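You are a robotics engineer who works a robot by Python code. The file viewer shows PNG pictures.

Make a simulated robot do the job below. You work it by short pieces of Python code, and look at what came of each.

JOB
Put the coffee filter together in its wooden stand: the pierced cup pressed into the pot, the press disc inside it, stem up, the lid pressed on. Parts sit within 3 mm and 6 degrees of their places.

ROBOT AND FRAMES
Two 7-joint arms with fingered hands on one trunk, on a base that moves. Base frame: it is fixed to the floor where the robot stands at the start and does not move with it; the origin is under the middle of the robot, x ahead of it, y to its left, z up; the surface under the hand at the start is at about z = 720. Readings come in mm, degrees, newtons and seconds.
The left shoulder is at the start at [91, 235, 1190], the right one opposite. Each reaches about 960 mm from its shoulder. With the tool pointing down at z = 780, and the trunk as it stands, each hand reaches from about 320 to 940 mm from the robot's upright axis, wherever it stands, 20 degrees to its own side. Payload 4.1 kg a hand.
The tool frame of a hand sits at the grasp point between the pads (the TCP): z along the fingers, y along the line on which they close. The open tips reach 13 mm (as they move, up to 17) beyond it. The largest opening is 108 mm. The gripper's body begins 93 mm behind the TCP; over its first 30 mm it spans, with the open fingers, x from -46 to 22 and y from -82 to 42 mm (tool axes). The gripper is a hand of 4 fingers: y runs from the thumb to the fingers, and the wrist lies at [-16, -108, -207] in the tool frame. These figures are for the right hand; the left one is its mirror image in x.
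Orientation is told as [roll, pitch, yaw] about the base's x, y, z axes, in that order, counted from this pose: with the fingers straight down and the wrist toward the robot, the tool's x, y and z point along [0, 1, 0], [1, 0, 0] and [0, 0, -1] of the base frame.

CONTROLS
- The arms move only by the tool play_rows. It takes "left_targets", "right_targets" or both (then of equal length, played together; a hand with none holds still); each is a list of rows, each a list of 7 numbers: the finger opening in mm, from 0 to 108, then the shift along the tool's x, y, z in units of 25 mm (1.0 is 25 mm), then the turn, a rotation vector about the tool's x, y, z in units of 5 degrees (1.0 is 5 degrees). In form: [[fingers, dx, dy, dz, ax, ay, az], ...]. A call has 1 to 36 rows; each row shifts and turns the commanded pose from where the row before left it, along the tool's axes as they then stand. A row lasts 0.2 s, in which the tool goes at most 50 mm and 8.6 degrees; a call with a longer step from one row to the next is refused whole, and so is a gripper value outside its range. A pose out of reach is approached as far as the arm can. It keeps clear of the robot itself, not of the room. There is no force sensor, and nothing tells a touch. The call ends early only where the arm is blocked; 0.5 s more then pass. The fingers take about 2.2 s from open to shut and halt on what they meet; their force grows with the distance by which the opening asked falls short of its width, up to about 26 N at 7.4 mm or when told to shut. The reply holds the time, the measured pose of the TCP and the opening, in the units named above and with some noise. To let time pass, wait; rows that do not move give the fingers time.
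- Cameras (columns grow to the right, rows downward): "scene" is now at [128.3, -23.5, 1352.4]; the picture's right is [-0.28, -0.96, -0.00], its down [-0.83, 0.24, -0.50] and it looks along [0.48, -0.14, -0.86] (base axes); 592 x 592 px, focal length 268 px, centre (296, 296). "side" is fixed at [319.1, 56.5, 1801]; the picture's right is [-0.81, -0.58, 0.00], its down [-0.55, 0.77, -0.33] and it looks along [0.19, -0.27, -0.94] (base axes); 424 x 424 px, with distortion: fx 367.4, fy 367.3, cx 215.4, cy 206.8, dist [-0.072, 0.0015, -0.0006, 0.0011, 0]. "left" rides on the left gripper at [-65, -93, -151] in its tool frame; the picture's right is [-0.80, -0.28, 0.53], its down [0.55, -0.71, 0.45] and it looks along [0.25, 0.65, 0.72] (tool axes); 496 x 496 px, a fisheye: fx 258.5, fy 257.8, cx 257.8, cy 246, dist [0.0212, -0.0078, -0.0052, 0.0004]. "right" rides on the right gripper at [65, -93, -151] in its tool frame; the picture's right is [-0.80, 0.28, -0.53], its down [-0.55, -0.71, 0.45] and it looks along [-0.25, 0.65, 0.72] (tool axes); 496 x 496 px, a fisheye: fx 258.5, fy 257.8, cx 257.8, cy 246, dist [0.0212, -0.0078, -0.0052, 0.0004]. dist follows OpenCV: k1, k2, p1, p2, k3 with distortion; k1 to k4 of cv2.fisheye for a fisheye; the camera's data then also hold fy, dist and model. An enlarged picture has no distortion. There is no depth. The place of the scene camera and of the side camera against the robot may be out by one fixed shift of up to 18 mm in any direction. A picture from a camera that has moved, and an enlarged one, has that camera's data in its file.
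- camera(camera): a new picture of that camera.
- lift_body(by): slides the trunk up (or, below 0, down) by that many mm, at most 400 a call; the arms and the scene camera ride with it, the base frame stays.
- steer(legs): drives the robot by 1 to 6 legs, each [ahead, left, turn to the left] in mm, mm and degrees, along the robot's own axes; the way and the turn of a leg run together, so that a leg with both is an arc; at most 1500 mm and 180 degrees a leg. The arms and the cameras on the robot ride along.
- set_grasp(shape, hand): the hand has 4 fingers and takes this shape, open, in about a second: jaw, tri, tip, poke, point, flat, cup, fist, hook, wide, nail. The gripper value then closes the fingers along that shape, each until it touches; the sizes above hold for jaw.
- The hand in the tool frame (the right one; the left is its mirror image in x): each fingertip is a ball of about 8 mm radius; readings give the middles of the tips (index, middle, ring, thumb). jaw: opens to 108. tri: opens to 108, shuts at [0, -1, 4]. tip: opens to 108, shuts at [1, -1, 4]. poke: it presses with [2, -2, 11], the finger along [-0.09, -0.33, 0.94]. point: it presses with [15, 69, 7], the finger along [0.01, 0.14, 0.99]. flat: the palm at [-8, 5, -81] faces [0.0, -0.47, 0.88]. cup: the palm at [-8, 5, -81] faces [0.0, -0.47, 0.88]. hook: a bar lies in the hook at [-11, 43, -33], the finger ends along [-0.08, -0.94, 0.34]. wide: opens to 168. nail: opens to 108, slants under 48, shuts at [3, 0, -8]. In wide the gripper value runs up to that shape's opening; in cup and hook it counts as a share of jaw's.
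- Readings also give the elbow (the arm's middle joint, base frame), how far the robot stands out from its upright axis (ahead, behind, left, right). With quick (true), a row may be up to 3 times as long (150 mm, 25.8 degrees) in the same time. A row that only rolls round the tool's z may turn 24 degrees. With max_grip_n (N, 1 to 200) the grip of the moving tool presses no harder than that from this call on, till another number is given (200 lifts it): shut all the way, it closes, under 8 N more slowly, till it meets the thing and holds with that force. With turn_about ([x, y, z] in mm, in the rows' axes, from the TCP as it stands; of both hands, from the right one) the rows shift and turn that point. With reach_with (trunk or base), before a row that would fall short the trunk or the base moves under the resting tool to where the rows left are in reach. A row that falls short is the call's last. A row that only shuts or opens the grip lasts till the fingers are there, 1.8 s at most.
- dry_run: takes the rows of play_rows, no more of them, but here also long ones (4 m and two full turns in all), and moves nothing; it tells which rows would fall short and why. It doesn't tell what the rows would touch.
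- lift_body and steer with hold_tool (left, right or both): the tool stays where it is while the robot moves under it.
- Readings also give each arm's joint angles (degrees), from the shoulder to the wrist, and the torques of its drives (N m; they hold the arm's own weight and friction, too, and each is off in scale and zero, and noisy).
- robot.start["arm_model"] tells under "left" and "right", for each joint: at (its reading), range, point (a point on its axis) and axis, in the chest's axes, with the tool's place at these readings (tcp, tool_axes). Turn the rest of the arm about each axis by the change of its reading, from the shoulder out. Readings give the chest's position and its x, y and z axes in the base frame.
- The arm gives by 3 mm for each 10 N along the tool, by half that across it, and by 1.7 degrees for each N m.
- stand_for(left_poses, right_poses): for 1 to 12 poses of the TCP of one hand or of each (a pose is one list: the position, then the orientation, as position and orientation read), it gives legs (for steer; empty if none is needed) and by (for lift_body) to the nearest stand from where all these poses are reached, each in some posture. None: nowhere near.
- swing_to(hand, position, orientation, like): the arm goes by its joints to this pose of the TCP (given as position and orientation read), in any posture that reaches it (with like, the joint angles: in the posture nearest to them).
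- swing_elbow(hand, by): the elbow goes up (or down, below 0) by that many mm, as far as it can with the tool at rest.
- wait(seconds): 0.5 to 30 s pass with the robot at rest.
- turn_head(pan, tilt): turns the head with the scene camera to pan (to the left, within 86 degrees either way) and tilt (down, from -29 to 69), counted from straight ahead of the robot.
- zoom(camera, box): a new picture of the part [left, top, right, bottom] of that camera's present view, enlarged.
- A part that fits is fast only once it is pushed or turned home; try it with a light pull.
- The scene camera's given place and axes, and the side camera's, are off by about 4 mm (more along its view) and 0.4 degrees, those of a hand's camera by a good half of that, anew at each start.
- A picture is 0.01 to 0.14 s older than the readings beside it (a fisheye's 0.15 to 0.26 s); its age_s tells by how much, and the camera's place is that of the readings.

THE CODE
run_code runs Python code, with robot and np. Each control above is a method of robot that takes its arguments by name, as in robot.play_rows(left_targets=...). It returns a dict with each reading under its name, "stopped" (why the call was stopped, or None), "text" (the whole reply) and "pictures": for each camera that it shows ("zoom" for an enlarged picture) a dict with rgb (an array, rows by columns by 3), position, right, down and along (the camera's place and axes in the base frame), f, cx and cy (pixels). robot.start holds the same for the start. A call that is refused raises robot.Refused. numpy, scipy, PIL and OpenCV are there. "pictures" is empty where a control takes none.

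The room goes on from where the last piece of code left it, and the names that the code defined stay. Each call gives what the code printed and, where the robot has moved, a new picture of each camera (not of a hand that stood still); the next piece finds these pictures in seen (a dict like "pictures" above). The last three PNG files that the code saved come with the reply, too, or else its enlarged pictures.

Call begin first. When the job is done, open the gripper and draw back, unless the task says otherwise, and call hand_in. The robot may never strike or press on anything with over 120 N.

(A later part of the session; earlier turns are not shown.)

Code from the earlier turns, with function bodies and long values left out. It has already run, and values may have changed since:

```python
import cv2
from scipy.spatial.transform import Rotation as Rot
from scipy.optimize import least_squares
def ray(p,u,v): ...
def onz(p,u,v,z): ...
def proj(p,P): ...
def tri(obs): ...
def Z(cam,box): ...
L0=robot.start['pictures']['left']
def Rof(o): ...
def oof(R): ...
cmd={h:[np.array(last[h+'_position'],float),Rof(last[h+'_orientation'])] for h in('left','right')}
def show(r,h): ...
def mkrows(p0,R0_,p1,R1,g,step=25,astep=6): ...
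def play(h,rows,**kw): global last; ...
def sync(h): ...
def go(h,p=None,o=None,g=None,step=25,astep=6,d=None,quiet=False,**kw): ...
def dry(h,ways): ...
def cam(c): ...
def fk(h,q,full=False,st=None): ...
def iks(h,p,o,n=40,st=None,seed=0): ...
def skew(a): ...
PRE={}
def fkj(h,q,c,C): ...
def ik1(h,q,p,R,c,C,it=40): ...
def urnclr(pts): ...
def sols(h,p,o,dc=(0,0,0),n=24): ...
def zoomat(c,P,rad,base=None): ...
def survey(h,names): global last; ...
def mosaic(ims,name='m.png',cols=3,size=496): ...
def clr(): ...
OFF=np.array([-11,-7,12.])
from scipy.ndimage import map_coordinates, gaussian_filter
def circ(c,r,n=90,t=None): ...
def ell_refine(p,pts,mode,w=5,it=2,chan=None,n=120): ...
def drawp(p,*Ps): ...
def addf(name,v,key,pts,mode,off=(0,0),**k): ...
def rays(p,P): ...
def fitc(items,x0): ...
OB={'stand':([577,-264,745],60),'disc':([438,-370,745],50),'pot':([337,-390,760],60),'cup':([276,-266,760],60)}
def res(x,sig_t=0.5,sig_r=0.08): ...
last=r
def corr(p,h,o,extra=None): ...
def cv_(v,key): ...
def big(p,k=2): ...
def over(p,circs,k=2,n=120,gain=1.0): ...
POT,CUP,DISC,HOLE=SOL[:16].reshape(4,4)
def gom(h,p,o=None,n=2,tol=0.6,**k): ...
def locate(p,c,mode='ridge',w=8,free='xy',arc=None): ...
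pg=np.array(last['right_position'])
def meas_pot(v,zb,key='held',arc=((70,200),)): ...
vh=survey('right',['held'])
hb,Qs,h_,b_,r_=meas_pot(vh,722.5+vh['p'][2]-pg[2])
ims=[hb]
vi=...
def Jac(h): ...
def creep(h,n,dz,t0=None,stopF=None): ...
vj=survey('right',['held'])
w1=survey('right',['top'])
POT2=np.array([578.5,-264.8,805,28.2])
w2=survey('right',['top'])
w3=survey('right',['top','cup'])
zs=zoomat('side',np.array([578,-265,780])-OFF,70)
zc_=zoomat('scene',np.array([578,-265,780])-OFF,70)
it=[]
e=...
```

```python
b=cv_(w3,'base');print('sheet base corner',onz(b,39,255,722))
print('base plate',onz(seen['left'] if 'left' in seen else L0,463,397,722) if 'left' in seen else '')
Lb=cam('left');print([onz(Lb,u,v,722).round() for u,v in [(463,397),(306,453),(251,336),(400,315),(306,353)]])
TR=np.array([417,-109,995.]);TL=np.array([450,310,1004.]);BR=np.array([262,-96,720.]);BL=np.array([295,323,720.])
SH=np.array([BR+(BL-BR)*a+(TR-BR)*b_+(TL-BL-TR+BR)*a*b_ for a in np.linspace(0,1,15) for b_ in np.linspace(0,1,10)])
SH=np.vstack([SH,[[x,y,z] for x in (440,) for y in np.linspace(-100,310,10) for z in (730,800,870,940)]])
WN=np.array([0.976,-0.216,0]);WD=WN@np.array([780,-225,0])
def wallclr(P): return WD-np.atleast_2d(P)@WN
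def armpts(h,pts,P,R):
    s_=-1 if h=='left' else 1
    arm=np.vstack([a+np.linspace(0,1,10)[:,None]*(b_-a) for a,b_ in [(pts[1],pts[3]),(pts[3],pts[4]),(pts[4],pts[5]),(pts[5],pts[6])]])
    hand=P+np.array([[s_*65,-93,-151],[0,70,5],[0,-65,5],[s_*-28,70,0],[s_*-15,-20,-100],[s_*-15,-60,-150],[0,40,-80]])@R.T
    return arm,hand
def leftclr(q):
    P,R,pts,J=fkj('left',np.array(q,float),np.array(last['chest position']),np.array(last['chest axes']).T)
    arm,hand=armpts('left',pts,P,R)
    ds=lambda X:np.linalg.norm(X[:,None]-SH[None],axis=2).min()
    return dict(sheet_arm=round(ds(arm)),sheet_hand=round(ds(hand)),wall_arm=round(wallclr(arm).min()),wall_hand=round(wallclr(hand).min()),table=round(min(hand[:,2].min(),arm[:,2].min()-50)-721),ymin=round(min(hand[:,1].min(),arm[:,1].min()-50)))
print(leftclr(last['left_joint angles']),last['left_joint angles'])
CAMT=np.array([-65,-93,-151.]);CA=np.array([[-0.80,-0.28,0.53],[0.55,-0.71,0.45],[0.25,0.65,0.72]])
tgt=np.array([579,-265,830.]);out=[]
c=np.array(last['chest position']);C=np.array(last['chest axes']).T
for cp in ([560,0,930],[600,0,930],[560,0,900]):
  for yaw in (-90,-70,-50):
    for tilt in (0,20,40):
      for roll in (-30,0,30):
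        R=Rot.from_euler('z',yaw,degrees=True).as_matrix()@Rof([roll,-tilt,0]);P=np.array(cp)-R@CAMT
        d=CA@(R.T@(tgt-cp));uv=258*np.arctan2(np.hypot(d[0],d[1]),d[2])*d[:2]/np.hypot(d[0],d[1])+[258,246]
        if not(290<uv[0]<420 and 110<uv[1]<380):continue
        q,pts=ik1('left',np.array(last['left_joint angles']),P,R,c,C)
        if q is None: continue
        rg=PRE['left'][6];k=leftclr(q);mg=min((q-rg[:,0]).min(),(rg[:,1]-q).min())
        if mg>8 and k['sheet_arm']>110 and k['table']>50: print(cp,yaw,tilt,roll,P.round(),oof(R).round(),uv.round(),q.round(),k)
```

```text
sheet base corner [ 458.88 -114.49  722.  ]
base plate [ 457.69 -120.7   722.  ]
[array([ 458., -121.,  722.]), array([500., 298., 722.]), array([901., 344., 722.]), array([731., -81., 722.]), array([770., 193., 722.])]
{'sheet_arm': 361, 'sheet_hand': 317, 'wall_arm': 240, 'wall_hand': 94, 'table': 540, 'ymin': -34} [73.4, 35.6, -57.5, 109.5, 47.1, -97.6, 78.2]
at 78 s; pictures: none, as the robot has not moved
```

```python
def ikb(h,P,R,c,n=6):
    rng=np.random.default_rng(0);best=None;rg=PRE[h][6]
    for i in range(n):
        q0=np.array([rng.uniform(10,80),rng.uniform(10,70),rng.uniform(-100,20),80,rng.uniform(-60,60),-60,rng.uniform(0,150)])
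        q,pts=ik1(h,q0,np.array(P,float),R,c,C)
        if q is None: continue
        mg=min((q-rg[:,0]).min(),(rg[:,1]-q).min())
        if best is None or mg>best[1]: best=(q,mg,pts)
    return best
def leftclr(q,dz=0):
    P,R,pts,J=fkj('left',np.array(q,float),np.array(last['chest position'])+[0,0,dz],np.array(last['chest axes']).T)
    arm,hand=armpts('left',pts,P,R)
    ds=lambda X:np.linalg.norm(X[:,None]-SH[None],axis=2).min()
    return dict(sheet_arm=round(ds(arm)),sheet_hand=round(ds(hand)),wall_arm=round(wallclr(arm).min()),wall_hand=round(wallclr(hand).min()),table=round(min(hand[:,2].min(),arm[:,2].min()-50)-721),ymin=round(min(hand[:,1].min(),arm[:,1].min()-50)))
cnt=0
for cp in ([560,0,960],[560,0,920]):
  for yaw in (-90,-70,-50,-30):
    for tilt in (0,20,40):
      for roll in (-40,-20,0,20):
        R=Rot.from_euler('z',yaw,degrees=True).as_matrix()@Rof([roll,-tilt,0]);P=np.array(cp)-R@CAMT
        d=CA@(R.T@(tgt-cp));uv=258*np.arctan2(np.hypot(d[0],d[1]),d[2])*d[:2]/np.hypot(d[0],d[1])+[258,246]
        if not(290<uv[0]<440 and 90<uv[1]<400):continue
        cnt+=1
        b_=ikb('left',P,R,c,4)
        if b_ is None: continue
        q,mg,pts=b_;k=leftclr(q)
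        if mg>8: print(cp,yaw,tilt,roll,P.round(),oof(R).round(),uv.round(),q.round(),list(k.values()))
print(cnt)
for dz in (0,-60,-120):
  for o in ([0,0,0],[0,0,-13],[0,-20,-13]):
    b_=ikb('left',[765,195,745],Rof(o),c+[0,0,dz]);print(dz,o,None if b_ is None else (b_[0].round(),leftclr(b_[0],dz)))
```

```text
[560, 0, 960] -90 20 0 [ 625. -139.  850.] [  0. -20. -90.] [293. 212.] [  68.    2. -139.   37.   51.   41.   42.] [152, 122, 181, 128, 102, -207]
[560, 0, 960] -90 20 20 [ 673. -128.  879.] [ 20. -20. -90.] [344. 172.] [ 55.  14. -94.  49.   6.  17.  36.] [118, 122, 192, 86, 132, -196]
[560, 0, 960] -90 40 0 [ 625. -168.  904.] [ -0. -40. -90.] [342. 288.] [ 54.  -1. -99.  16.  14.  58.  48.] [93, 122, 183, 125, 138, -225]
[560, 0, 960] -90 40 20 [ 673. -148.  928.] [ 20. -40. -90.] [410. 238.] [ 42.   6. -56.  38. -28.  38.  44.] [55, 122, 196, 86, 162, -205]
[560, 0, 960] -70 0 0 [653. -65. 809.] [  0.   0. -70.] [310.  95.] [ 60.  11. -92.  53.  91. -23. -24.] [143, 122, 185, 98, 83, -131]
[560, 0, 960] -70 20 0 [ 669. -108.  850.] [  0. -20. -70.] [362. 169.] [  60.   13. -109.   49.   42.   16.   36.] [129, 122, 188, 75, 102, -172]
[560, 0, 960] -70 20 20 [710. -82. 879.] [ 20. -20. -70.] [400. 113.] [ 47.  16. -78.  55.  -3.  -2.  40.] [83, 122, 201, 44, 132, -145]
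[560, 0, 960] -70 40 0 [ 679. -136.  904.] [  0. -40. -70.] [412. 245.] [ 45.   8. -70.  36.  -5.  33.  49.] [60, 122, 192, 66, 138, -189]
[560, 0, 960] -50 0 -40 [ 584. -102.  803.] [-40.   0. -50.] [324. 172.] [ 51.  -1. -51.  23. 108. -50. -42.] [93, 99, 207, 150, 64, -157]
[560, 0, 960] -50 0 -20 [627. -65. 796.] [-20.   0. -50.] [364. 125.] [ 56.  12. -86.  49. 104. -24. -17.] [120, 122, 200, 112, 65, -120]
[560, 0, 960] -50 20 -20 [ 659. -104.  838.] [-20. -20. -50.] [391. 201.] [  60.   11. -114.   48.   59.   21.   45.] [113, 122, 197, 73, 90, -157]
[560, 0, 960] -50 20 0 [699. -65. 850.] [  0. -20. -50.] [437. 139.] [ 45.  16. -77.  55.  16.  -5.  42.] [69, 122, 204, 44, 102, -116]
[560, 0, 960] -50 40 -20 [ 681. -129.  894.] [-20. -40. -50.] [423. 275.] [ 44.   6. -73.  33.   8.  34.  55.] [49, 122, 195, 54, 128, -174]
[560, 0, 960] -30 0 -40 [617. -87. 803.] [-40.   0. -30.] [400. 205.] [  54.   12. -111.   44.   33.   18.   94.] [73, 119, 225, 116, 64, -125]
[560, 0, 960] -30 20 -40 [ 659. -112.  844.] [-40. -20. -30.] [410. 268.] [  52.   11. -100.   44.   53.   24.   58.] [67, 122, 212, 68, 97, -148]
[560, 0, 960] -30 40 -40 [ 686. -127.  899.] [-40. -40. -30.] [430. 328.] [ 42.   2. -65.  26.  10.  40.  61.] [28, 122, 203, 45, 134, -158]
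[560, 0, 920] -90 20 20 [ 673. -128.  839.] [ 20. -20. -90.] [318. 150.] [ 51.   6. -89.  32.  -2.  26.  38.] [79, 122, 192, 86, 92, -196]
[560, 0, 920] -90 40 20 [ 673. -148.  888.] [ 20. -40. -90.] [386. 213.] [ 43.  -3. -46.  18. -32.  48.  36.] [42, 122, 196, 86, 122, -205]
[560, 0, 920] -70 20 0 [ 669. -108.  810.] [  0. -20. -70.] [345. 139.] [  56.    3. -116.   27.   36.   28.   46.] [91, 122, 188, 75, 62, -172]
[560, 0, 920] -70 40 0 [ 679. -136.  864.] [  0. -40. -70.] [396. 214.] [ 49.  -2. -96.  15.  28.  46.  39.] [58, 122, 192, 66, 98, -189]
[560, 0, 920] -50 20 0 [699. -65. 810.] [  0. -20. -50.] [424. 105.] [ 44.   9. -78.  40.  10.   4.  47.] [47, 122, 204, 44, 62, -116]
37
0 [0, 0, 0] None
0 [0, 0, -13] None
0 [0, -20, -13] (array([ 41.,   5., -36.,  16.,  41.,   6.,  -2.]), {'sheet_arm': 21, 'sheet_hand': 176, 'wall_arm': 232, 'wall_hand': 38, 'table': -3, 'ymin': 163})
-60 [0, 0, 0] (array([ 47.,  22., -75.,  45.,  25., -32.,  66.]), {'sheet_arm': 39, 'sheet_hand': 233, 'wall_arm': 182, 'wall_hand': 37, 'table': 19, 'ymin': 130})
-60 [0, 0, -13] (array([ 51.,  25., -86.,  46.,  39., -21.,  54.]), {'sheet_arm': 58, 'sheet_hand': 222, 'wall_arm': 180, 'wall_hand': 35, 'table': 19, 'ymin': 153})
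-60 [0, -20, -13] (array([ 31.,  16., -39.,  41., -20.,  -7.,  60.]), {'sheet_arm': 18, 'sheet_hand': 176, 'wall_arm': 232, 'wall_hand': 38, 'table': -3, 'ymin': 163})
-120 [0, 0, 0] (array([ 48.,  30., -72.,  61.,  26., -42.,  66.]), {'sheet_arm': 18, 'sheet_hand': 233, 'wall_arm': 182, 'wall_hand': 37, 'table': 19, 'ymin': 130})
-120 [0, 0, -13] (array([ 52.,  33., -80.,  61.,  36., -31.,  55.]), {'sheet_arm': 45, 'sheet_hand': 222, 'wall_arm': 180, 'wall_hand': 35, 'table': 19, 'ymin': 153})
-120 [0, -20, -13] (array([ 36.,  30., -61.,  59., -16., -19.,  80.]), {'sheet_arm': 24, 'sheet_hand': 176, 'wall_arm': 232, 'wall_hand': 38, 'table': -3, 'ymin': 163})
at 78 s; pictures: none, as the robot has not moved
```

```python
sync('left')
def lstep(p,o,lim=105):
    r=go('left',p,o,step=20);k=leftclr(r['left_joint angles']);print('   ',r['left_joint angles'],k)
    return r['stopped'] is None and k['sheet_arm']>lim and k['wall_arm']>90 and k['wall_hand']>30
dry('left',[([655,-20,1200],[0,0,-70]),([650,-55,1000],[0,0,-70]),([650,-55,820],[0,0,-70])])
for p,o in [([660,10,1220],[0,0,-35]),([655,-20,1150],[0,0,-70]),([650,-55,1050],[0,0,-70]),([650,-55,970],[0,0,-70])]:
    if not lstep(p,o,150): break
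```

```text
every row is in reach
left fingertips at the last pose, as now bent (base frame): [[662.0, -116.0, 816.0], [680.0, -109.0, 816.0], [697.0, -104.0, 821.0], [635.0, 5.0, 818.0]]
left pos [659.1, 9.8, 1219.0] ori [0.3, -0.5, -35.1] open 107.6 elbow [431.3, 385.9, 1337.0] stopped None t 79.9
    [67.6, 39.5, -57.3, 111.2, 53.5, -75.3, 46.3] {'sheet_arm': 341, 'sheet_hand': 277, 'wall_arm': 238, 'wall_hand': 98, 'table': 495, 'ymin': -29}
left pos [653.6, -18.2, 1152.0] ori [0.0, -0.2, -69.9] open 107.6 elbow [436.5, 376.5, 1322.3] stopped None t 81.7
    [66.8, 37.2, -60.1, 100.8, 74.5, -60.2, 2.9] {'sheet_arm': 323, 'sheet_hand': 249, 'wall_arm': 200, 'wall_hand': 111, 'table': 429, 'ymin': -83}
left pos [648.2, -54.2, 1049.0] ori [0.0, -0.1, -69.8] open 107.6 elbow [429.7, 337.7, 1263.7] stopped None t 83.3
    [60.7, 29.2, -65.3, 93.5, 65.3, -53.9, 2.1] {'sheet_arm': 254, 'sheet_hand': 203, 'wall_arm': 196, 'wall_hand': 107, 'table': 327, 'ymin': -120}
left pos [647.2, -57.1, 969.2] ori [0.0, -0.2, -69.8] open 107.6 elbow [411.7, 319.6, 1225.8] stopped None t 84.6
    [56.1, 25.3, -68.9, 85.5, 62.5, -47.2, -2.4] {'sheet_arm': 201, 'sheet_hand': 176, 'wall_arm': 197, 'wall_hand': 107, 'table': 245, 'ymin': -122}
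at 85 s; pictures: scene, left, side
```

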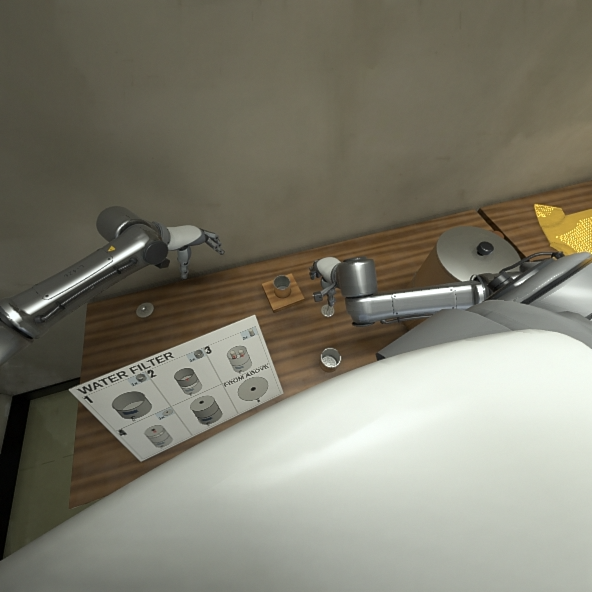

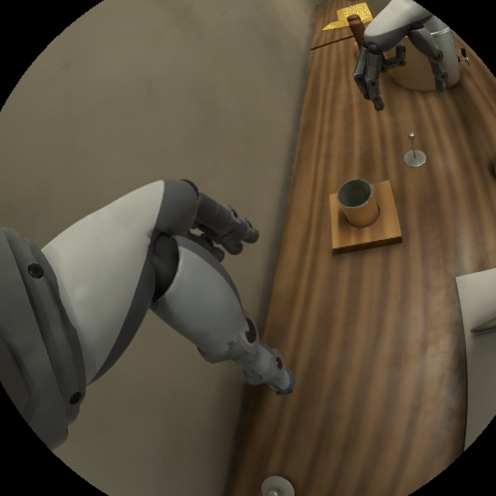

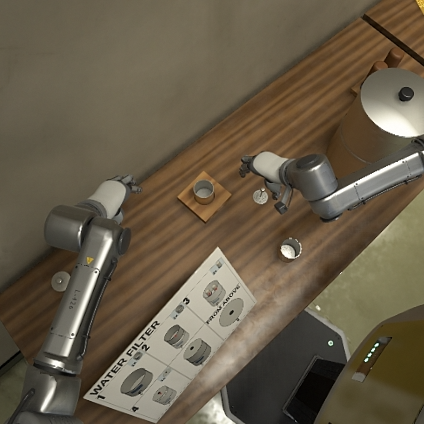

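```python
l0=survey('left',['top'])
for p,o in [([650,-55,910],[0,0,-70]),([650,-55,860],[0,0,-70])]:
    if not lstep(p,o,135): break
l1=survey('left',['top'])
go('right',[277,-266.5,890],[0,0,-10]);print(clr())
gom('right',[277,-266.5,825],step=15);print(clr(),last['right_joint angles'])
OB['cup']=([277,-266.5,765],60)
u0=survey('right',['cup'])
c2,e,Q=locate(cv_(u0,'cup'),CUP);print(c2,e,locate(cv_(u0,'cup'),CUP,free='xyz')[:2])
mosaic([l1['top'],over(cv_(u0,'cup'),[c2],gain=1.3)],cols=2,size=800)
```

```text
left pos [649.8, -54.2, 910.3] ori [0.0, -0.2, -69.7] open 107.6 elbow [400.5, 302.4, 1207.2] stopped None t 86.2
    [53.2, 21.7, -70.5, 77.1, 63.1, -42.2, -8.4] {'sheet_arm': 165, 'sheet_hand': 143, 'wall_arm': 194, 'wall_hand': 105, 'table': 186, 'ymin': -119}
left pos [650.4, -58.7, 862.1] ori [0.0, -0.2, -69.8] open 107.6 elbow [392.0, 280.5, 1182.9] stopped None t 87.9
    [51.3, 17.5, -71.6, 68.4, 65.1, -38.0, -14.5] {'sheet_arm': 135, 'sheet_hand': 128, 'wall_arm': 194, 'wall_hand': 104, 'table': 137, 'ymin': -122}
right pos [278.9, -268.5, 892.2] ori [-0.2, 0.0, -9.8] open 88.7 elbow [-11.4, -536.7, 1176.9] stopped None t 90.6
184
right pos [276.3, -266.5, 824.5] ori [-0.2, 0.1, -9.8] open 88.7 elbow [-15.5, -517.8, 1154.5] stopped None t 93.0
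186 [-16.3, 51.2, -61.6, 119.5, -33.1, -62.5, 92.7]
[ 275.92 -265.92  793.86   28.06] (0.09, 105) (array([ 276.06, -266.05,  793.53,   28.06]), (0.09, 105))
at 94 s; pictures: scene, right, left, side, m.png
```

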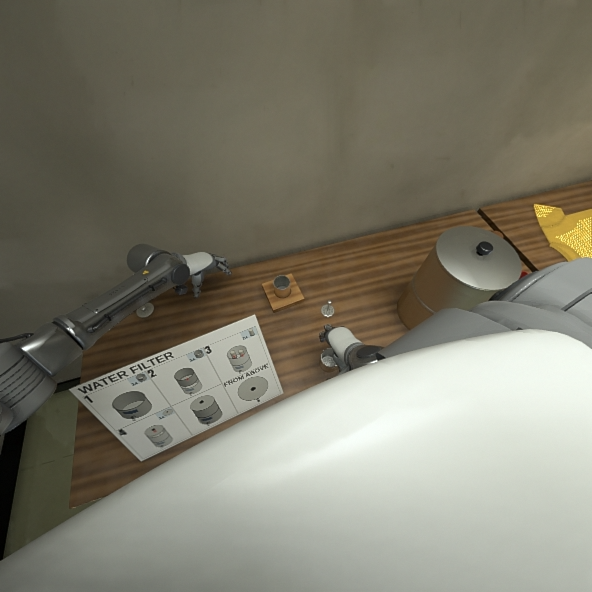

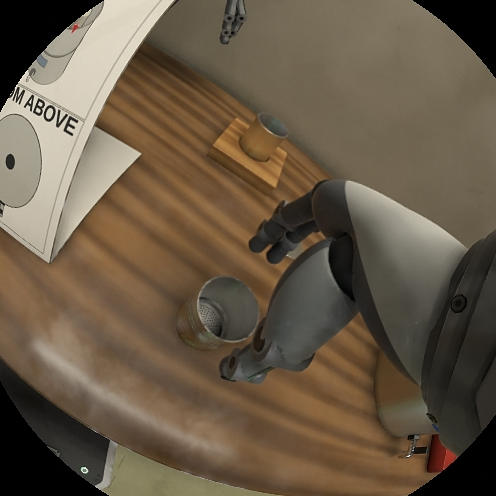

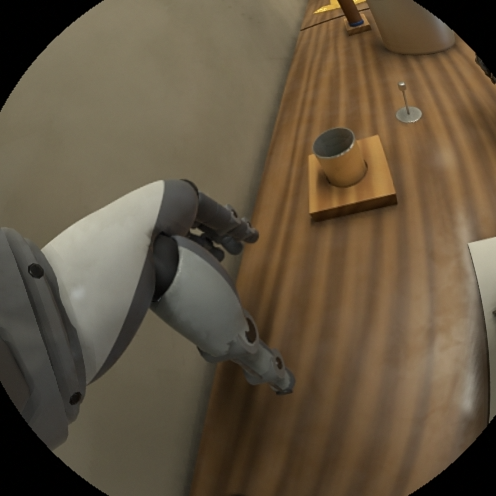

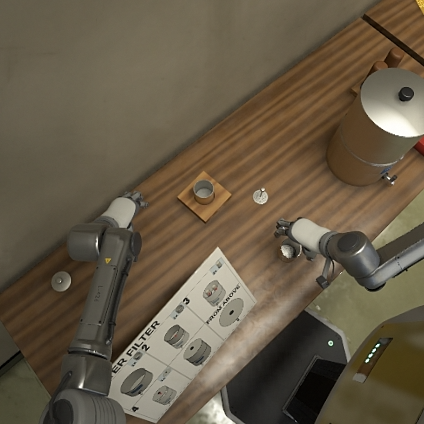

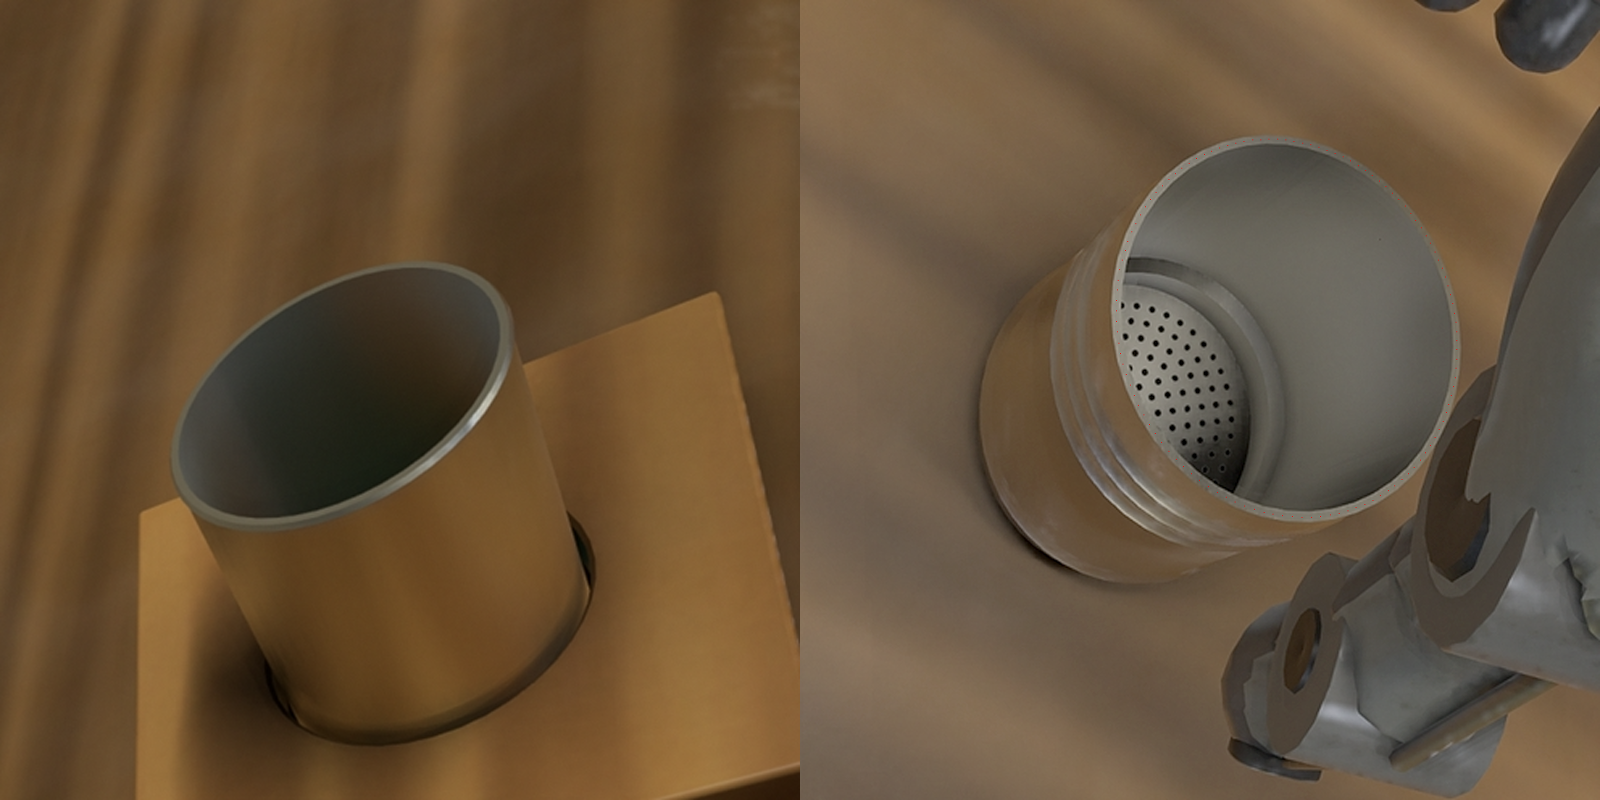

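```python
go('right',[cmd['right'][0][0]+0.2,cmd['right'][0][1]+0.2,777],step=12)
u1=survey('right',['cup'])
c3,e,Q=locate(cv_(u1,'cup'),c2);print(c3,e)
if np.linalg.norm(c3[:2]-u1['p'][:2])<3.5 and e[1]>40:
    r=go('right',g=64,max_grip_n=16)
    r=go('right',g=0,max_grip_n=16)
    u2=survey('right',['cup']);print(last['right_opening'],last['right_fingertips'])
    c4,e,Q=locate(cv_(u2,'cup'),c3);print(c4,e)
    cg=cmd['right'][0].copy();pg=u2['p']
    mosaic([over(cv_(u1,'cup'),[c3],gain=1.3),over(cv_(u2,'cup'),[c4],gain=1.3)],cols=2,size=800)
```

```text
right pos [277.4, -266.7, 780.2] ori [-0.2, 0.1, -9.8] open 88.7 elbow [-16.2, -502.4, 1138.7] stopped None t 94.7
[ 277.23 -264.65  793.86   28.06] (0.19, 54)
right pos [277.2, -266.9, 780.5] ori [-0.2, 0.1, -9.8] open 63.1 elbow [-16.2, -502.4, 1138.7] stopped None t 96.7
right pos [277.2, -267.0, 780.1] ori [-0.2, 0.2, -9.8] open 52.1 elbow [-16.2, -502.4, 1138.7] stopped None t 98.0
51.8 [[10.4, 34.2, 3.8], [-9.3, 34.3, 3.5], [-27.3, -6.0, -69.5], [-3.1, -33.9, 2.7]]
[ 277.64 -263.99  793.86   28.06] (0.21, 54)
at 99 s; pictures: scene, right, side, m.png
```

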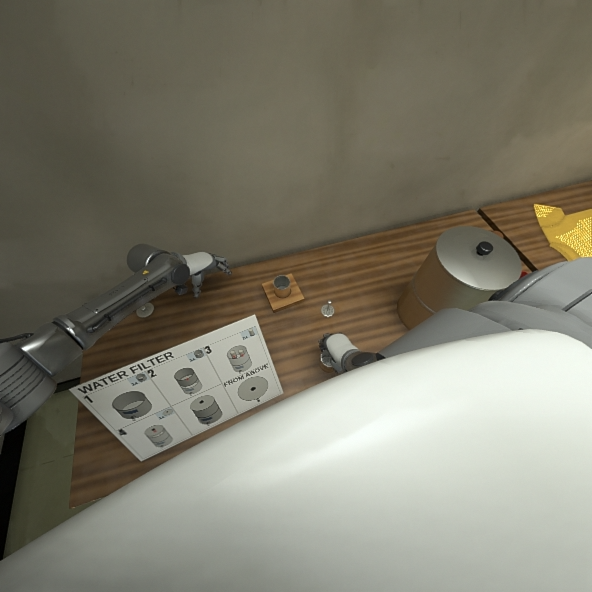

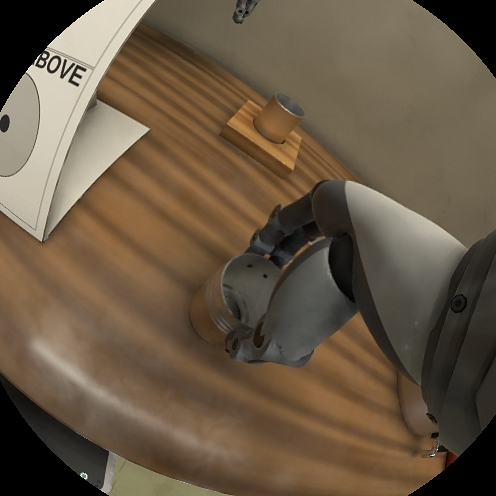

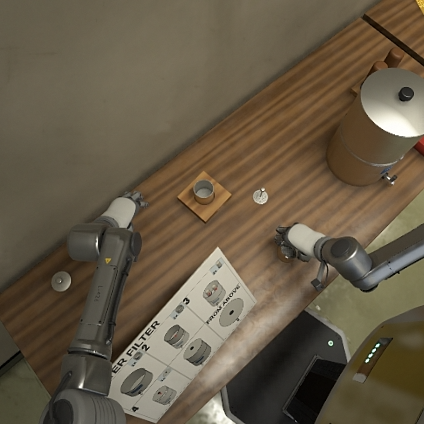

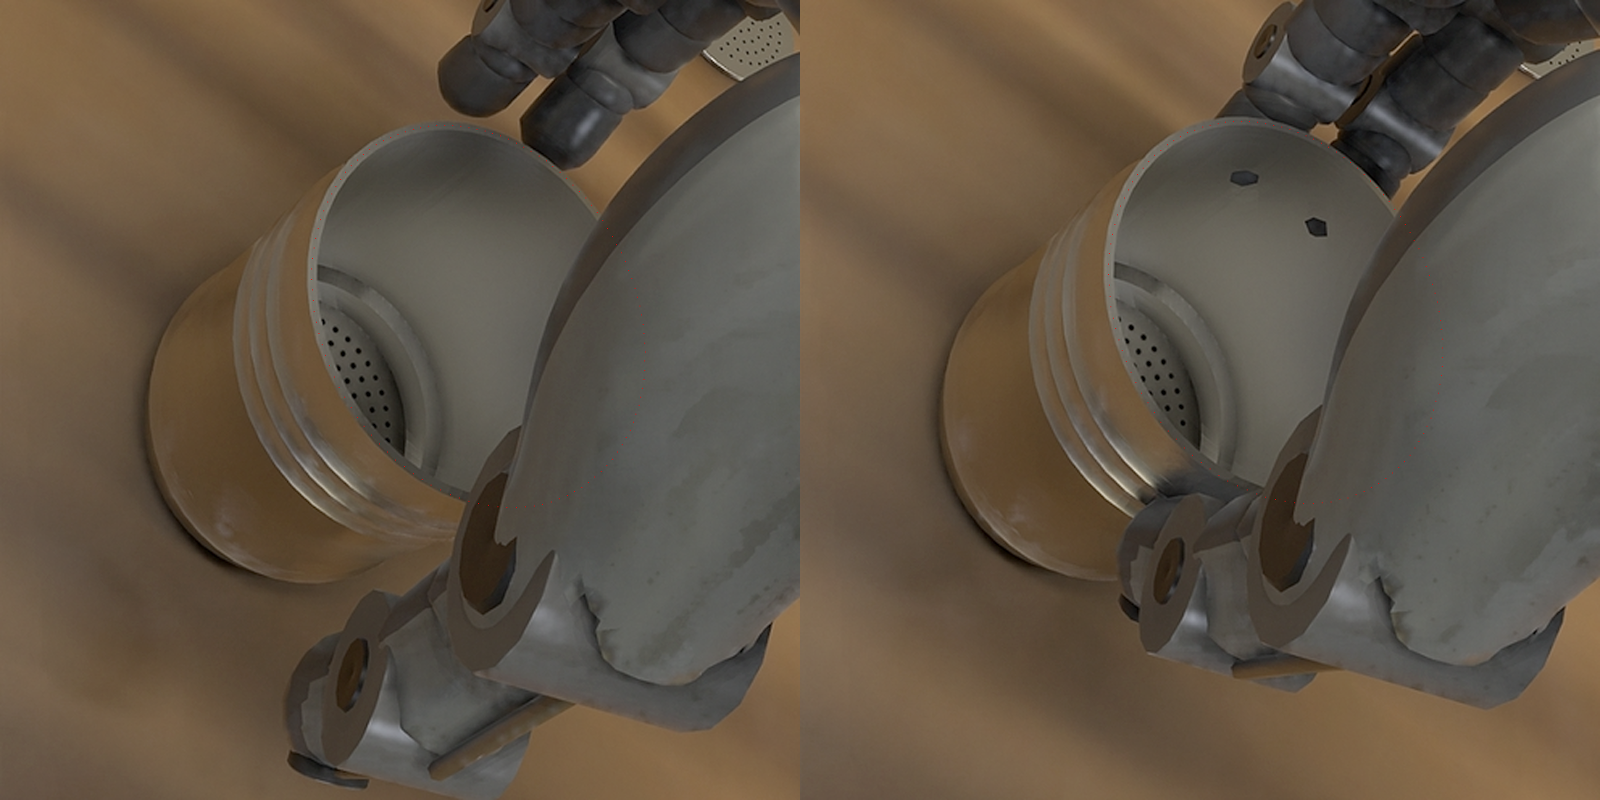

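```python
go('right',d=[0,0,20],step=7)
go('right',d=[0,0,110],step=20)
go('right',[450,-280,910],[0,0,-10],step=25);print(clr())
go('right',[579,-264.5,905],[0,0,-10],step=25);print(clr())
go('right',[579,-264.5,880],step=10);print(clr(),last['right_joint angles'],last['right_fingertips'])
OB['held']=([579,-264.5,830],62)
u3=survey('right',['held']);l2=survey('left',['held'])
zs=zoomat('side',np.array([579,-264.5,830])-OFF,70);zc_=zoomat('scene',np.array([579,-264.5,830])-OFF,70)
mosaic([u3['held'],l2['held'],zs,zc_],cols=2,size=900)
```

```text
right pos [277.0, -265.7, 799.0] ori [-0.2, 0.1, -9.8] open 50.8 elbow [-10.3, -510.4, 1146.4] stopped None t 99.6
right pos [276.7, -266.5, 905.9] ori [-0.2, 0.2, -9.8] open 50.9 elbow [-14.7, -536.2, 1177.6] stopped None t 101.3
right pos [450.7, -282.8, 910.0] ori [-0.2, 0.2, -9.8] open 51.2 elbow [121.7, -532.4, 1160.3] stopped None t 103.4
106
right pos [580.1, -264.8, 904.9] ori [-0.2, 0.2, -9.8] open 51.0 elbow [219.6, -488.1, 1147.9] stopped None t 105.2
94
right pos [581.1, -263.9, 879.0] ori [-0.2, 0.1, -9.8] open 51.0 elbow [216.3, -477.3, 1137.9] stopped None t 106.5
94 [20.1, 44.3, -55.0, 103.2, 5.2, -65.1, 75.4] [[10.4, 34.2, 3.8], [-9.3, 34.3, 3.5], [-27.9, -4.1, -71.0], [-3.1, -33.9, 2.7]]
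at 108 s; pictures: scene, right, side, m.png
```

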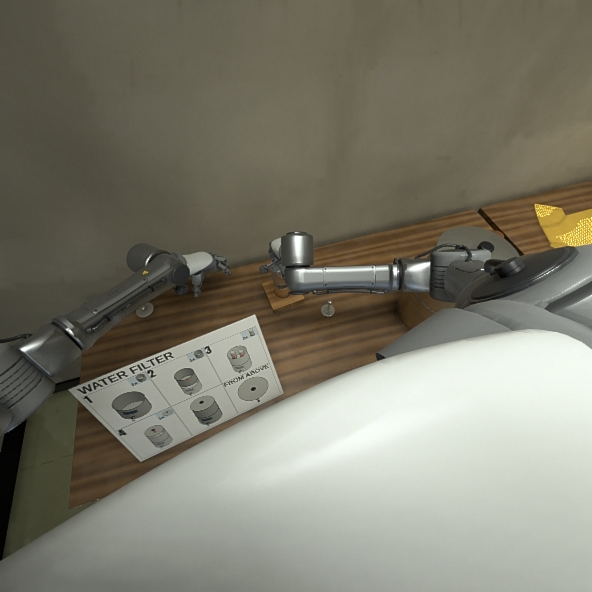

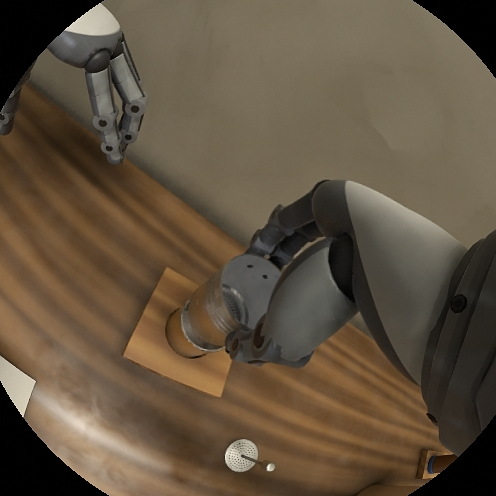

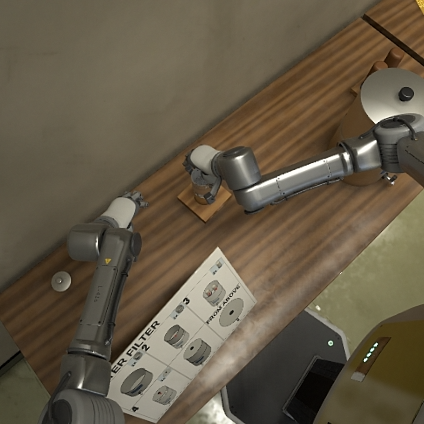

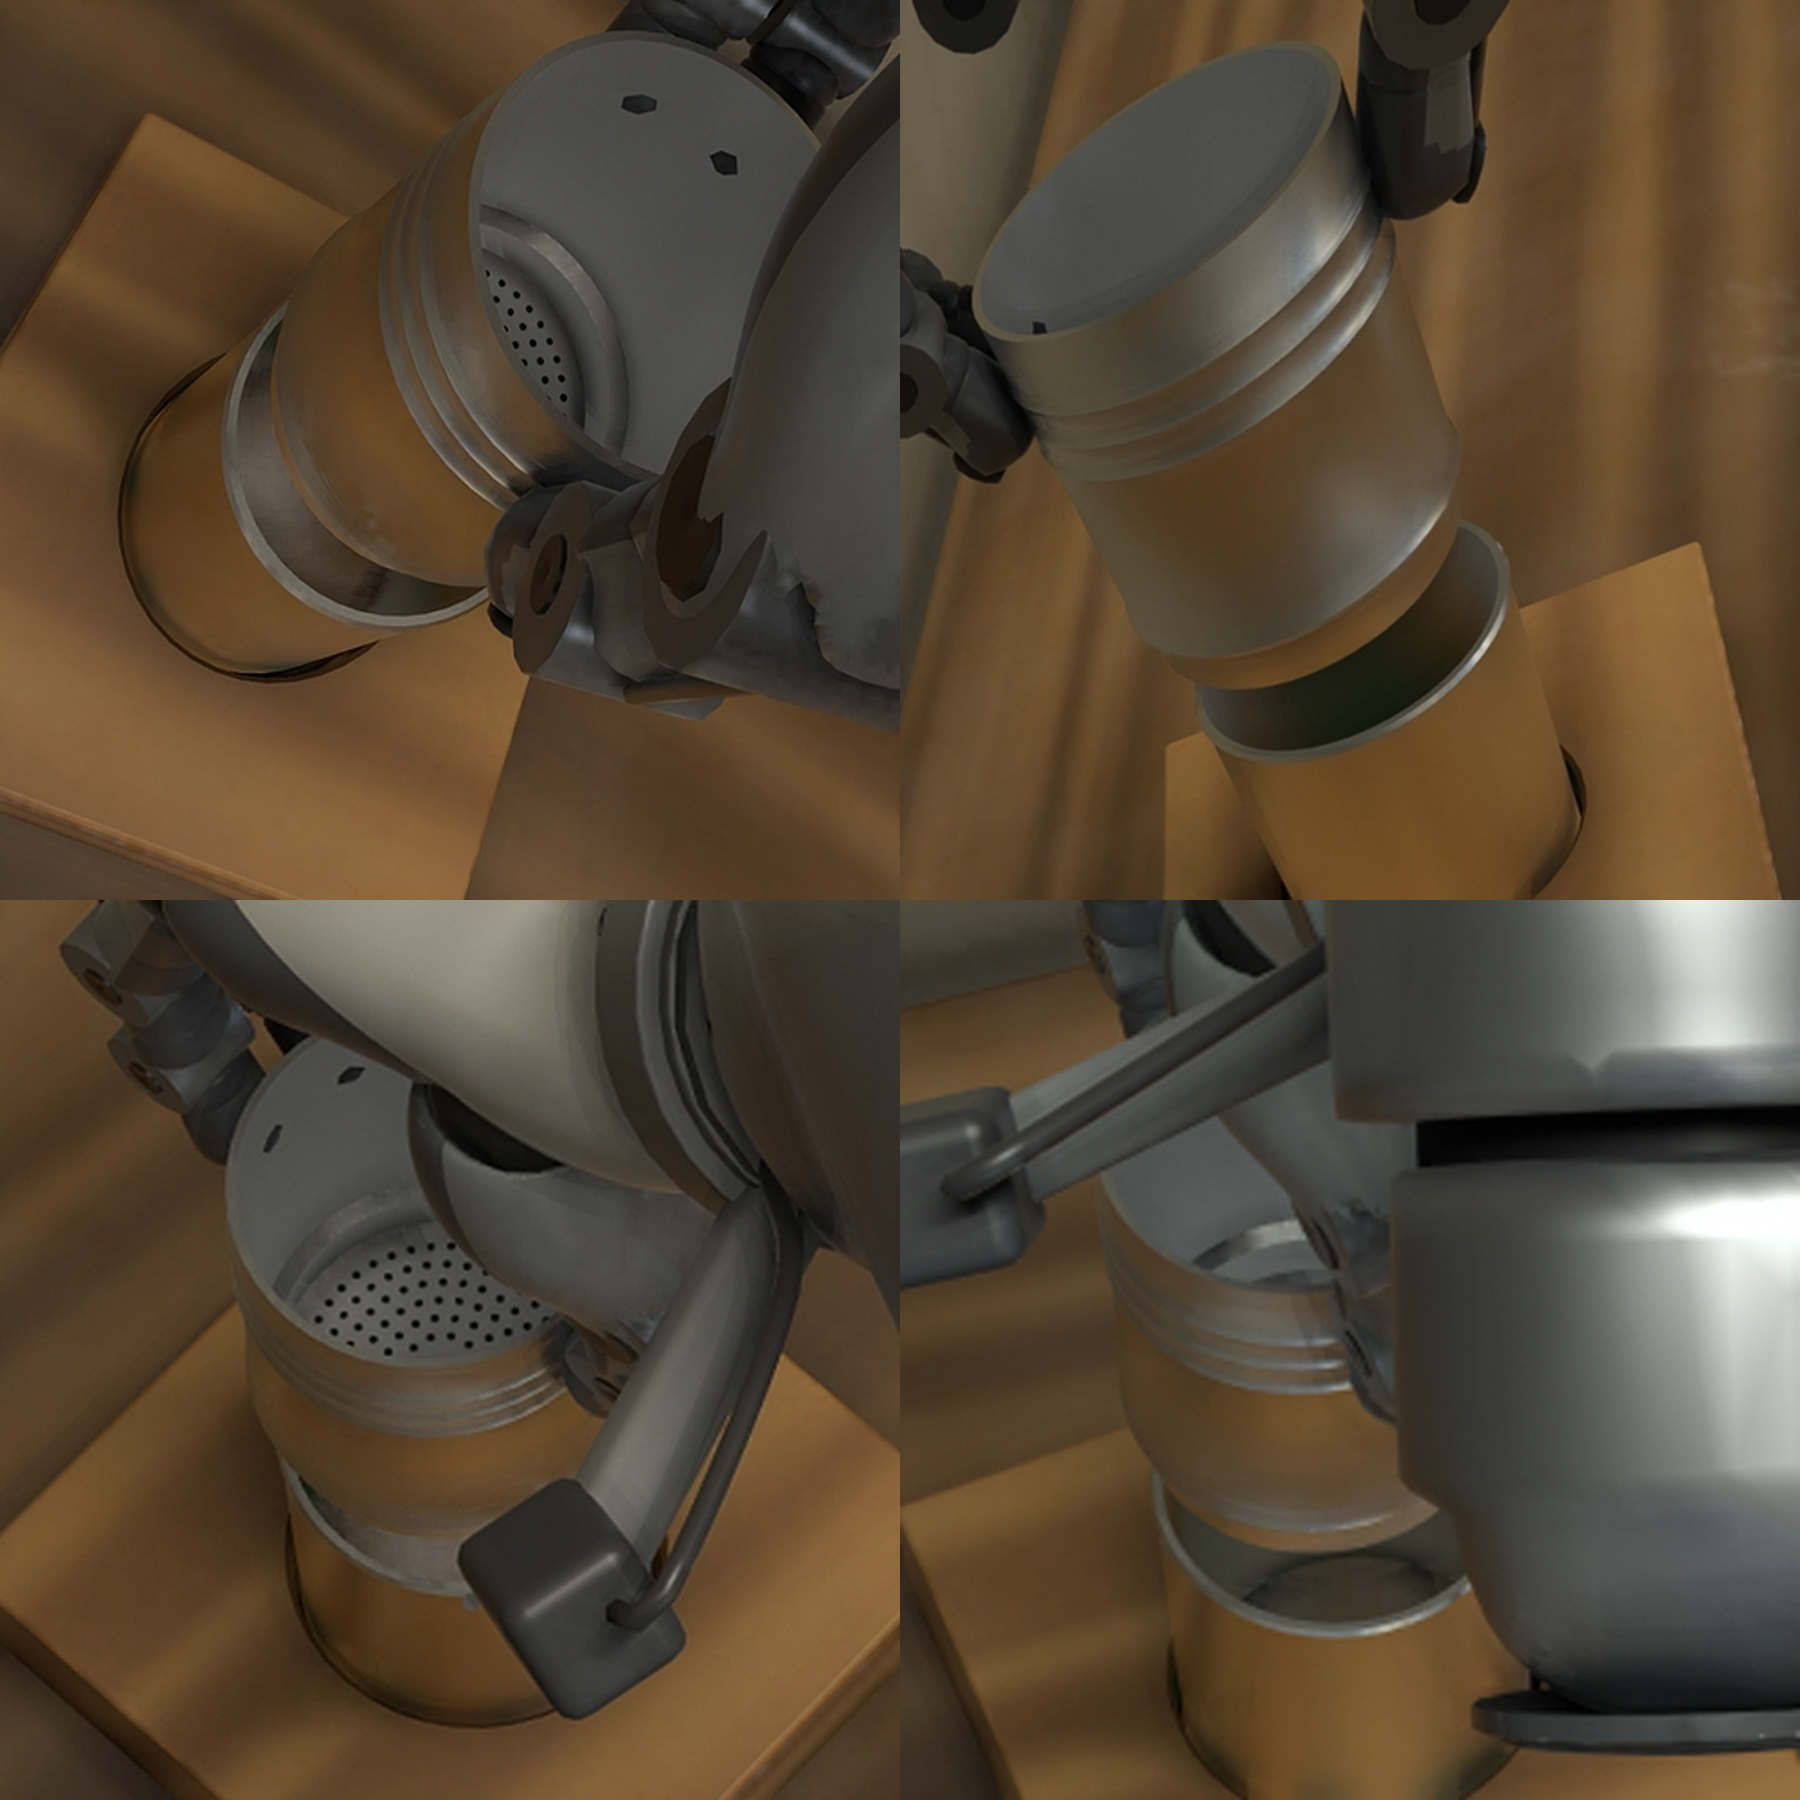

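```python
POT2=np.array([579,-264.3,803.5,28.2])
def joint(views_,feat0,fixed):
    """views_: list of (pic,{name:pts}); feat0: name->[x,y,z,r]; fixed: name-> list of fixed indexes"""
    nm=list(feat0);idx=[(n,i) for n in nm for i in range(4) if i not in fixed.get(n,[])]
    DD=[(j,n,np.array(p['position']),rays(p,Q)) for j,(p,fs) in enumerate(views_) for n,Q in fs.items()]
    def un(x):
        f={n:np.array(feat0[n],float) for n in nm}
        for (n,i),val in zip(idx,x): f[n][i]=val
        return f,x[len(idx):].reshape(-1,3)
    def rs(x):
        f,t=un(x);out=[]
        for j,n,o,d in DD:
            o=o+t[j];c_=f[n]
            out.append((np.linalg.norm((o+d*((c_[2]-o[2])/d[:,2])[:,None])[:,:2]-c_[:2],axis=1)-c_[3])/0.3)
        return np.concatenate(out+[t.ravel()/1.5])
    so=least_squares(rs,np.r_[[feat0[n][i] for n,i in idx],np.zeros(3*len(views_))],loss='soft_l1')
    f,t=un(so.x);return f,t,np.std(so.fun)*0.3
pr=cv_(u3,'held');pl=cv_(l2,'held')
zb_=721.5+(u3['p'][2]-778.7)
a1=locate(pr,POT2,'ridge',w=8,arc=((65,205),));a2=locate(pr,[579.5,-263.5,zb_,26],'in_bright',w=8,arc=((95,195),))
a3=locate(pr,[579.5,-263.5,zb_+72.3,28.06],'ridge',w=8,arc=((-10,170),))
b1=locate(pl,POT2,'ridge',w=12,arc=((10,200),));sh=np.r_[b1[0][:2]-POT2[:2],0,0]
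b2=locate(pl,np.array([579.5,-263.5,zb_,26])+sh,'in_bright',w=10,arc=((40,160),))
b3=locate(pl,np.array([579.5,-263.5,zb_+72.3,28.06])+sh,'ridge',w=10)
for a in (a1,a2,a3,b1,b2,b3): print(a[:2])
print(joint([(pr,{'pot':a1[2],'foot':a2[2]}),(pl,{'pot':b1[2],'foot':b2[2]})],{'pot':POT2,'foot':[579,-264,zb_,26]},{'pot':[0,1,2,3]}))
mosaic([drawp(big(pr),*[a[2]*2+.5 for a in (a1,a2,a3)]),drawp(big(pl),*[a[2]*2+.5 for a in (b1,b2,b3)])],cols=2,size=992)
```

```text
(array([ 579.25, -264.44,  803.5 ,   28.2 ]), (0.2, 65))
(array([ 580.45, -261.92,  821.9 ,   26.  ]), (0.16, 32))
(array([ 578.56, -262.34,  894.2 ,   28.06]), (0.23, 59))
(array([ 578.44, -264.03,  803.5 ,   28.2 ]), (0.24, 77))
(array([ 580.88, -261.28,  821.9 ,   26.  ]), (0.09, 56))
(array([ 580.08, -257.73,  894.2 ,   28.06]), (0.24, 69))
({'pot': array([ 579. , -264.3,  803.5,   28.2]), 'foot': array([ 581.47, -262.72,  822.1 ,   27.25])}, array([[-0.4 ,  0.37,  1.14],
       [ 0.49, -0.8 , -0.4 ]]), np.float64(0.20490012494960194))
at 108 s; pictures: m.png
```

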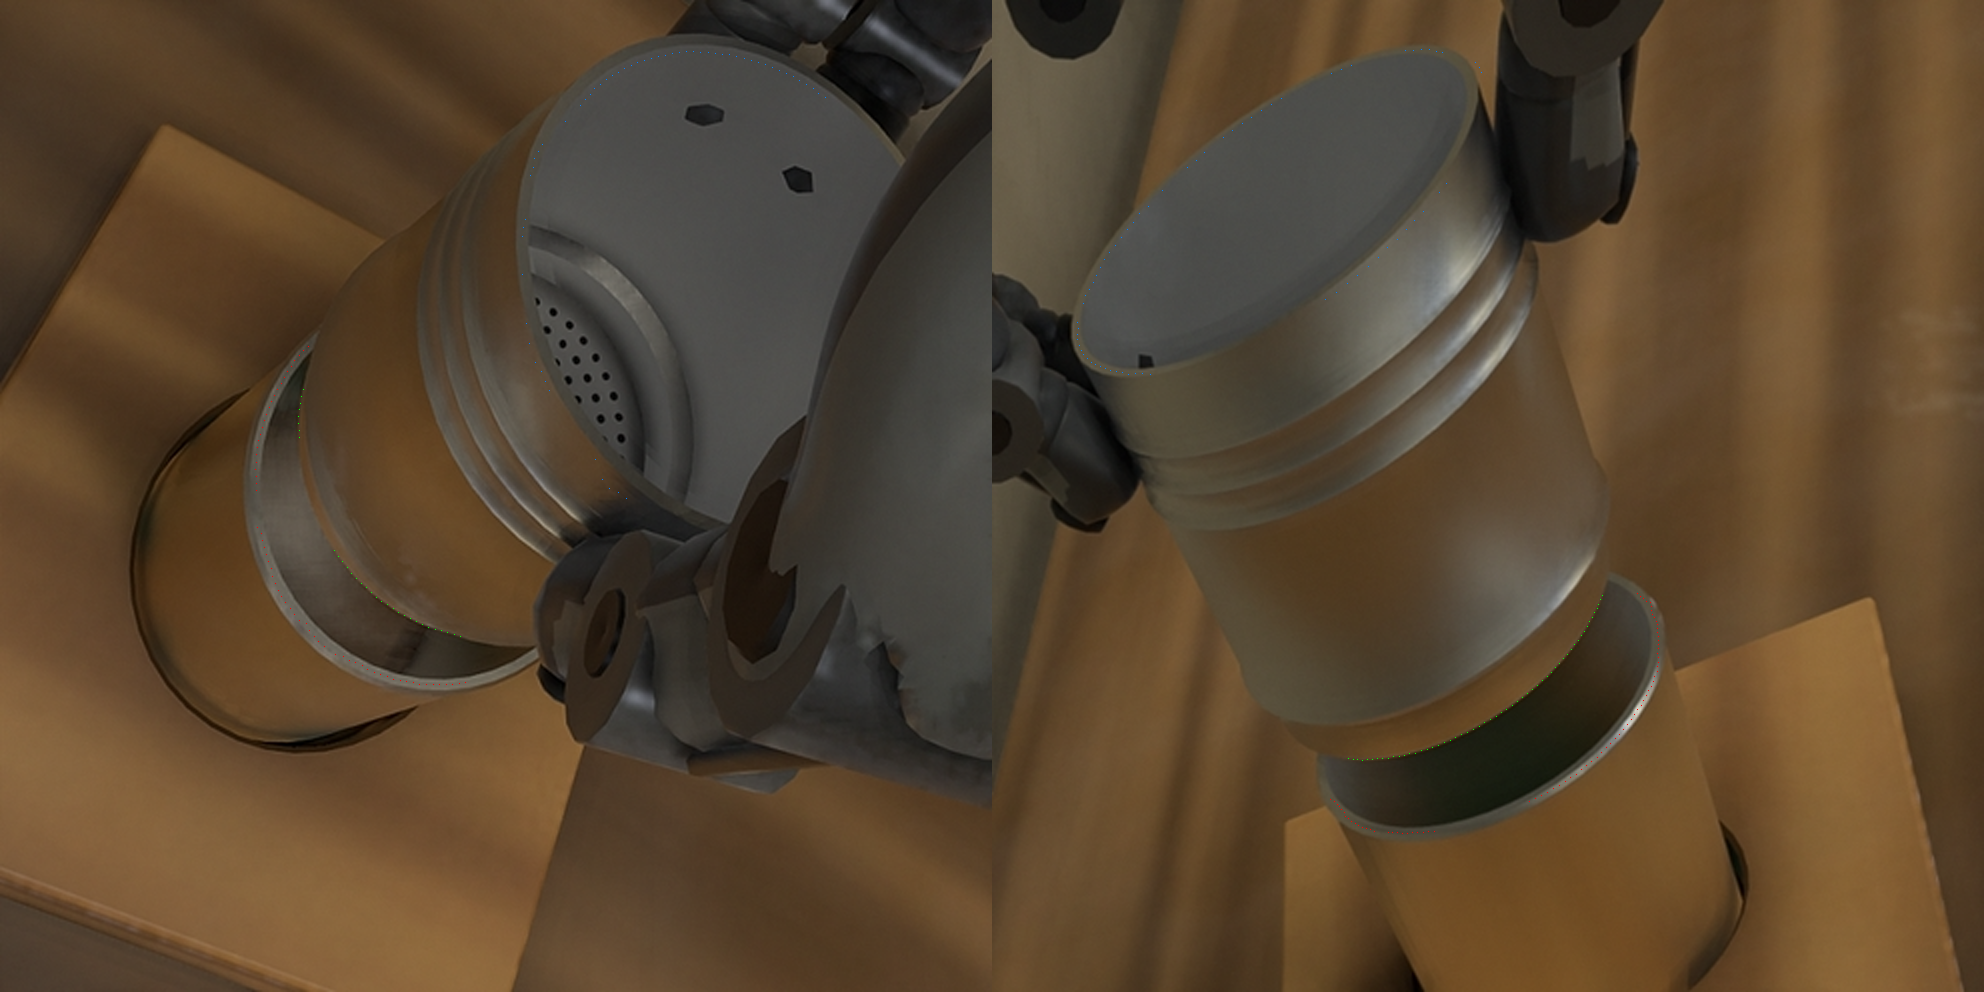

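```python
def warp_to(src,dst):
    k=dst['f']/src['f'];M=np.array([[k,0,dst['cx']-k*src['cx']],[0,k,dst['cy']-k*src['cy']]])
    return cv2.warpAffine(src['rgb'],M,dst['rgb'].shape[:2],flags=cv2.INTER_CUBIC)
def edges(im):
    g=gaussian_filter(im.astype(float),(1,1,0));e=np.sqrt((np.gradient(g,axis=0)**2+np.gradient(g,axis=1)**2).sum(2));return np.clip(e/6,0,1)
A=warp_to(u2['cup'],u3['held']);B=u3['held']['rgb']
cmpim=(np.stack([edges(A),edges(B),edges(B)],2)*255).astype(np.uint8)
def meas_cup(zb,rf=27.2):
    u=survey('right',['held']);l=survey('left',['held'])
    pr=cv_(u,'held');pl=cv_(l,'held')
    a1=locate(pr,POT2,'ridge',w=7,arc=((75,205),));sh=np.r_[a1[0][:2]-POT2[:2],0,0]
    a2=locate(pr,np.array([*POT2[:2],zb,rf])+sh,'in_bright',w=6,arc=((95,195),))
    b1=locate(pl,POT2,'ridge',w=8,arc=((20,190),));sh=np.r_[b1[0][:2]-POT2[:2],0,0]
    b2=locate(pl,np.array([*POT2[:2],zb,rf])+sh,'in_bright',w=8,arc=((40,160),))
    print('R',a2[0][:2]-a1[0][:2],a1[1],a2[1],'L',b2[0][:2]-b1[0][:2],b1[1],b2[1])
    f,t,sd=joint([(pr,{'pot':a1[2],'foot':a2[2]}),(pl,{'pot':b1[2],'foot':b2[2]})],{'pot':POT2,'foot':[*POT2[:2],zb,rf]},{'pot':[0,1,2,3]})
    print(f['foot'],'off',f['foot'][:3]-POT2[:3],t.ravel(),round(sd,2))
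    return f['foot'],[drawp(big(pr),*[a[2]*2+.5 for a in (a1,a2)]),drawp(big(pl),*[a[2]*2+.5 for a in (b1,b2)])],u,l
go('right',d=[-2.5,-1.6,-11],step=6)
OB['held']=([579,-264.5,815],48)
ft,ims,u4,l3=meas_cup(811)
mosaic([cmpim]+ims,cols=3,size=660)
```

```text
right pos [579.4, -264.5, 869.1] ori [-0.2, 0.2, -9.8] open 50.8 elbow [211.8, -476.3, 1136.0] stopped None t 108.4
R [0.56 0.83] (0.05, 46) (0.07, 48) L [1.62 0.1 ] (0.2, 59) (0.16, 60)
[ 580.1  -263.59  812.12   27.76] off [1.1  0.71 8.62] [-1.16  0.35  2.26  0.83  0.8   0.75] 0.22
at 109 s; pictures: scene, right, side, m.png
```

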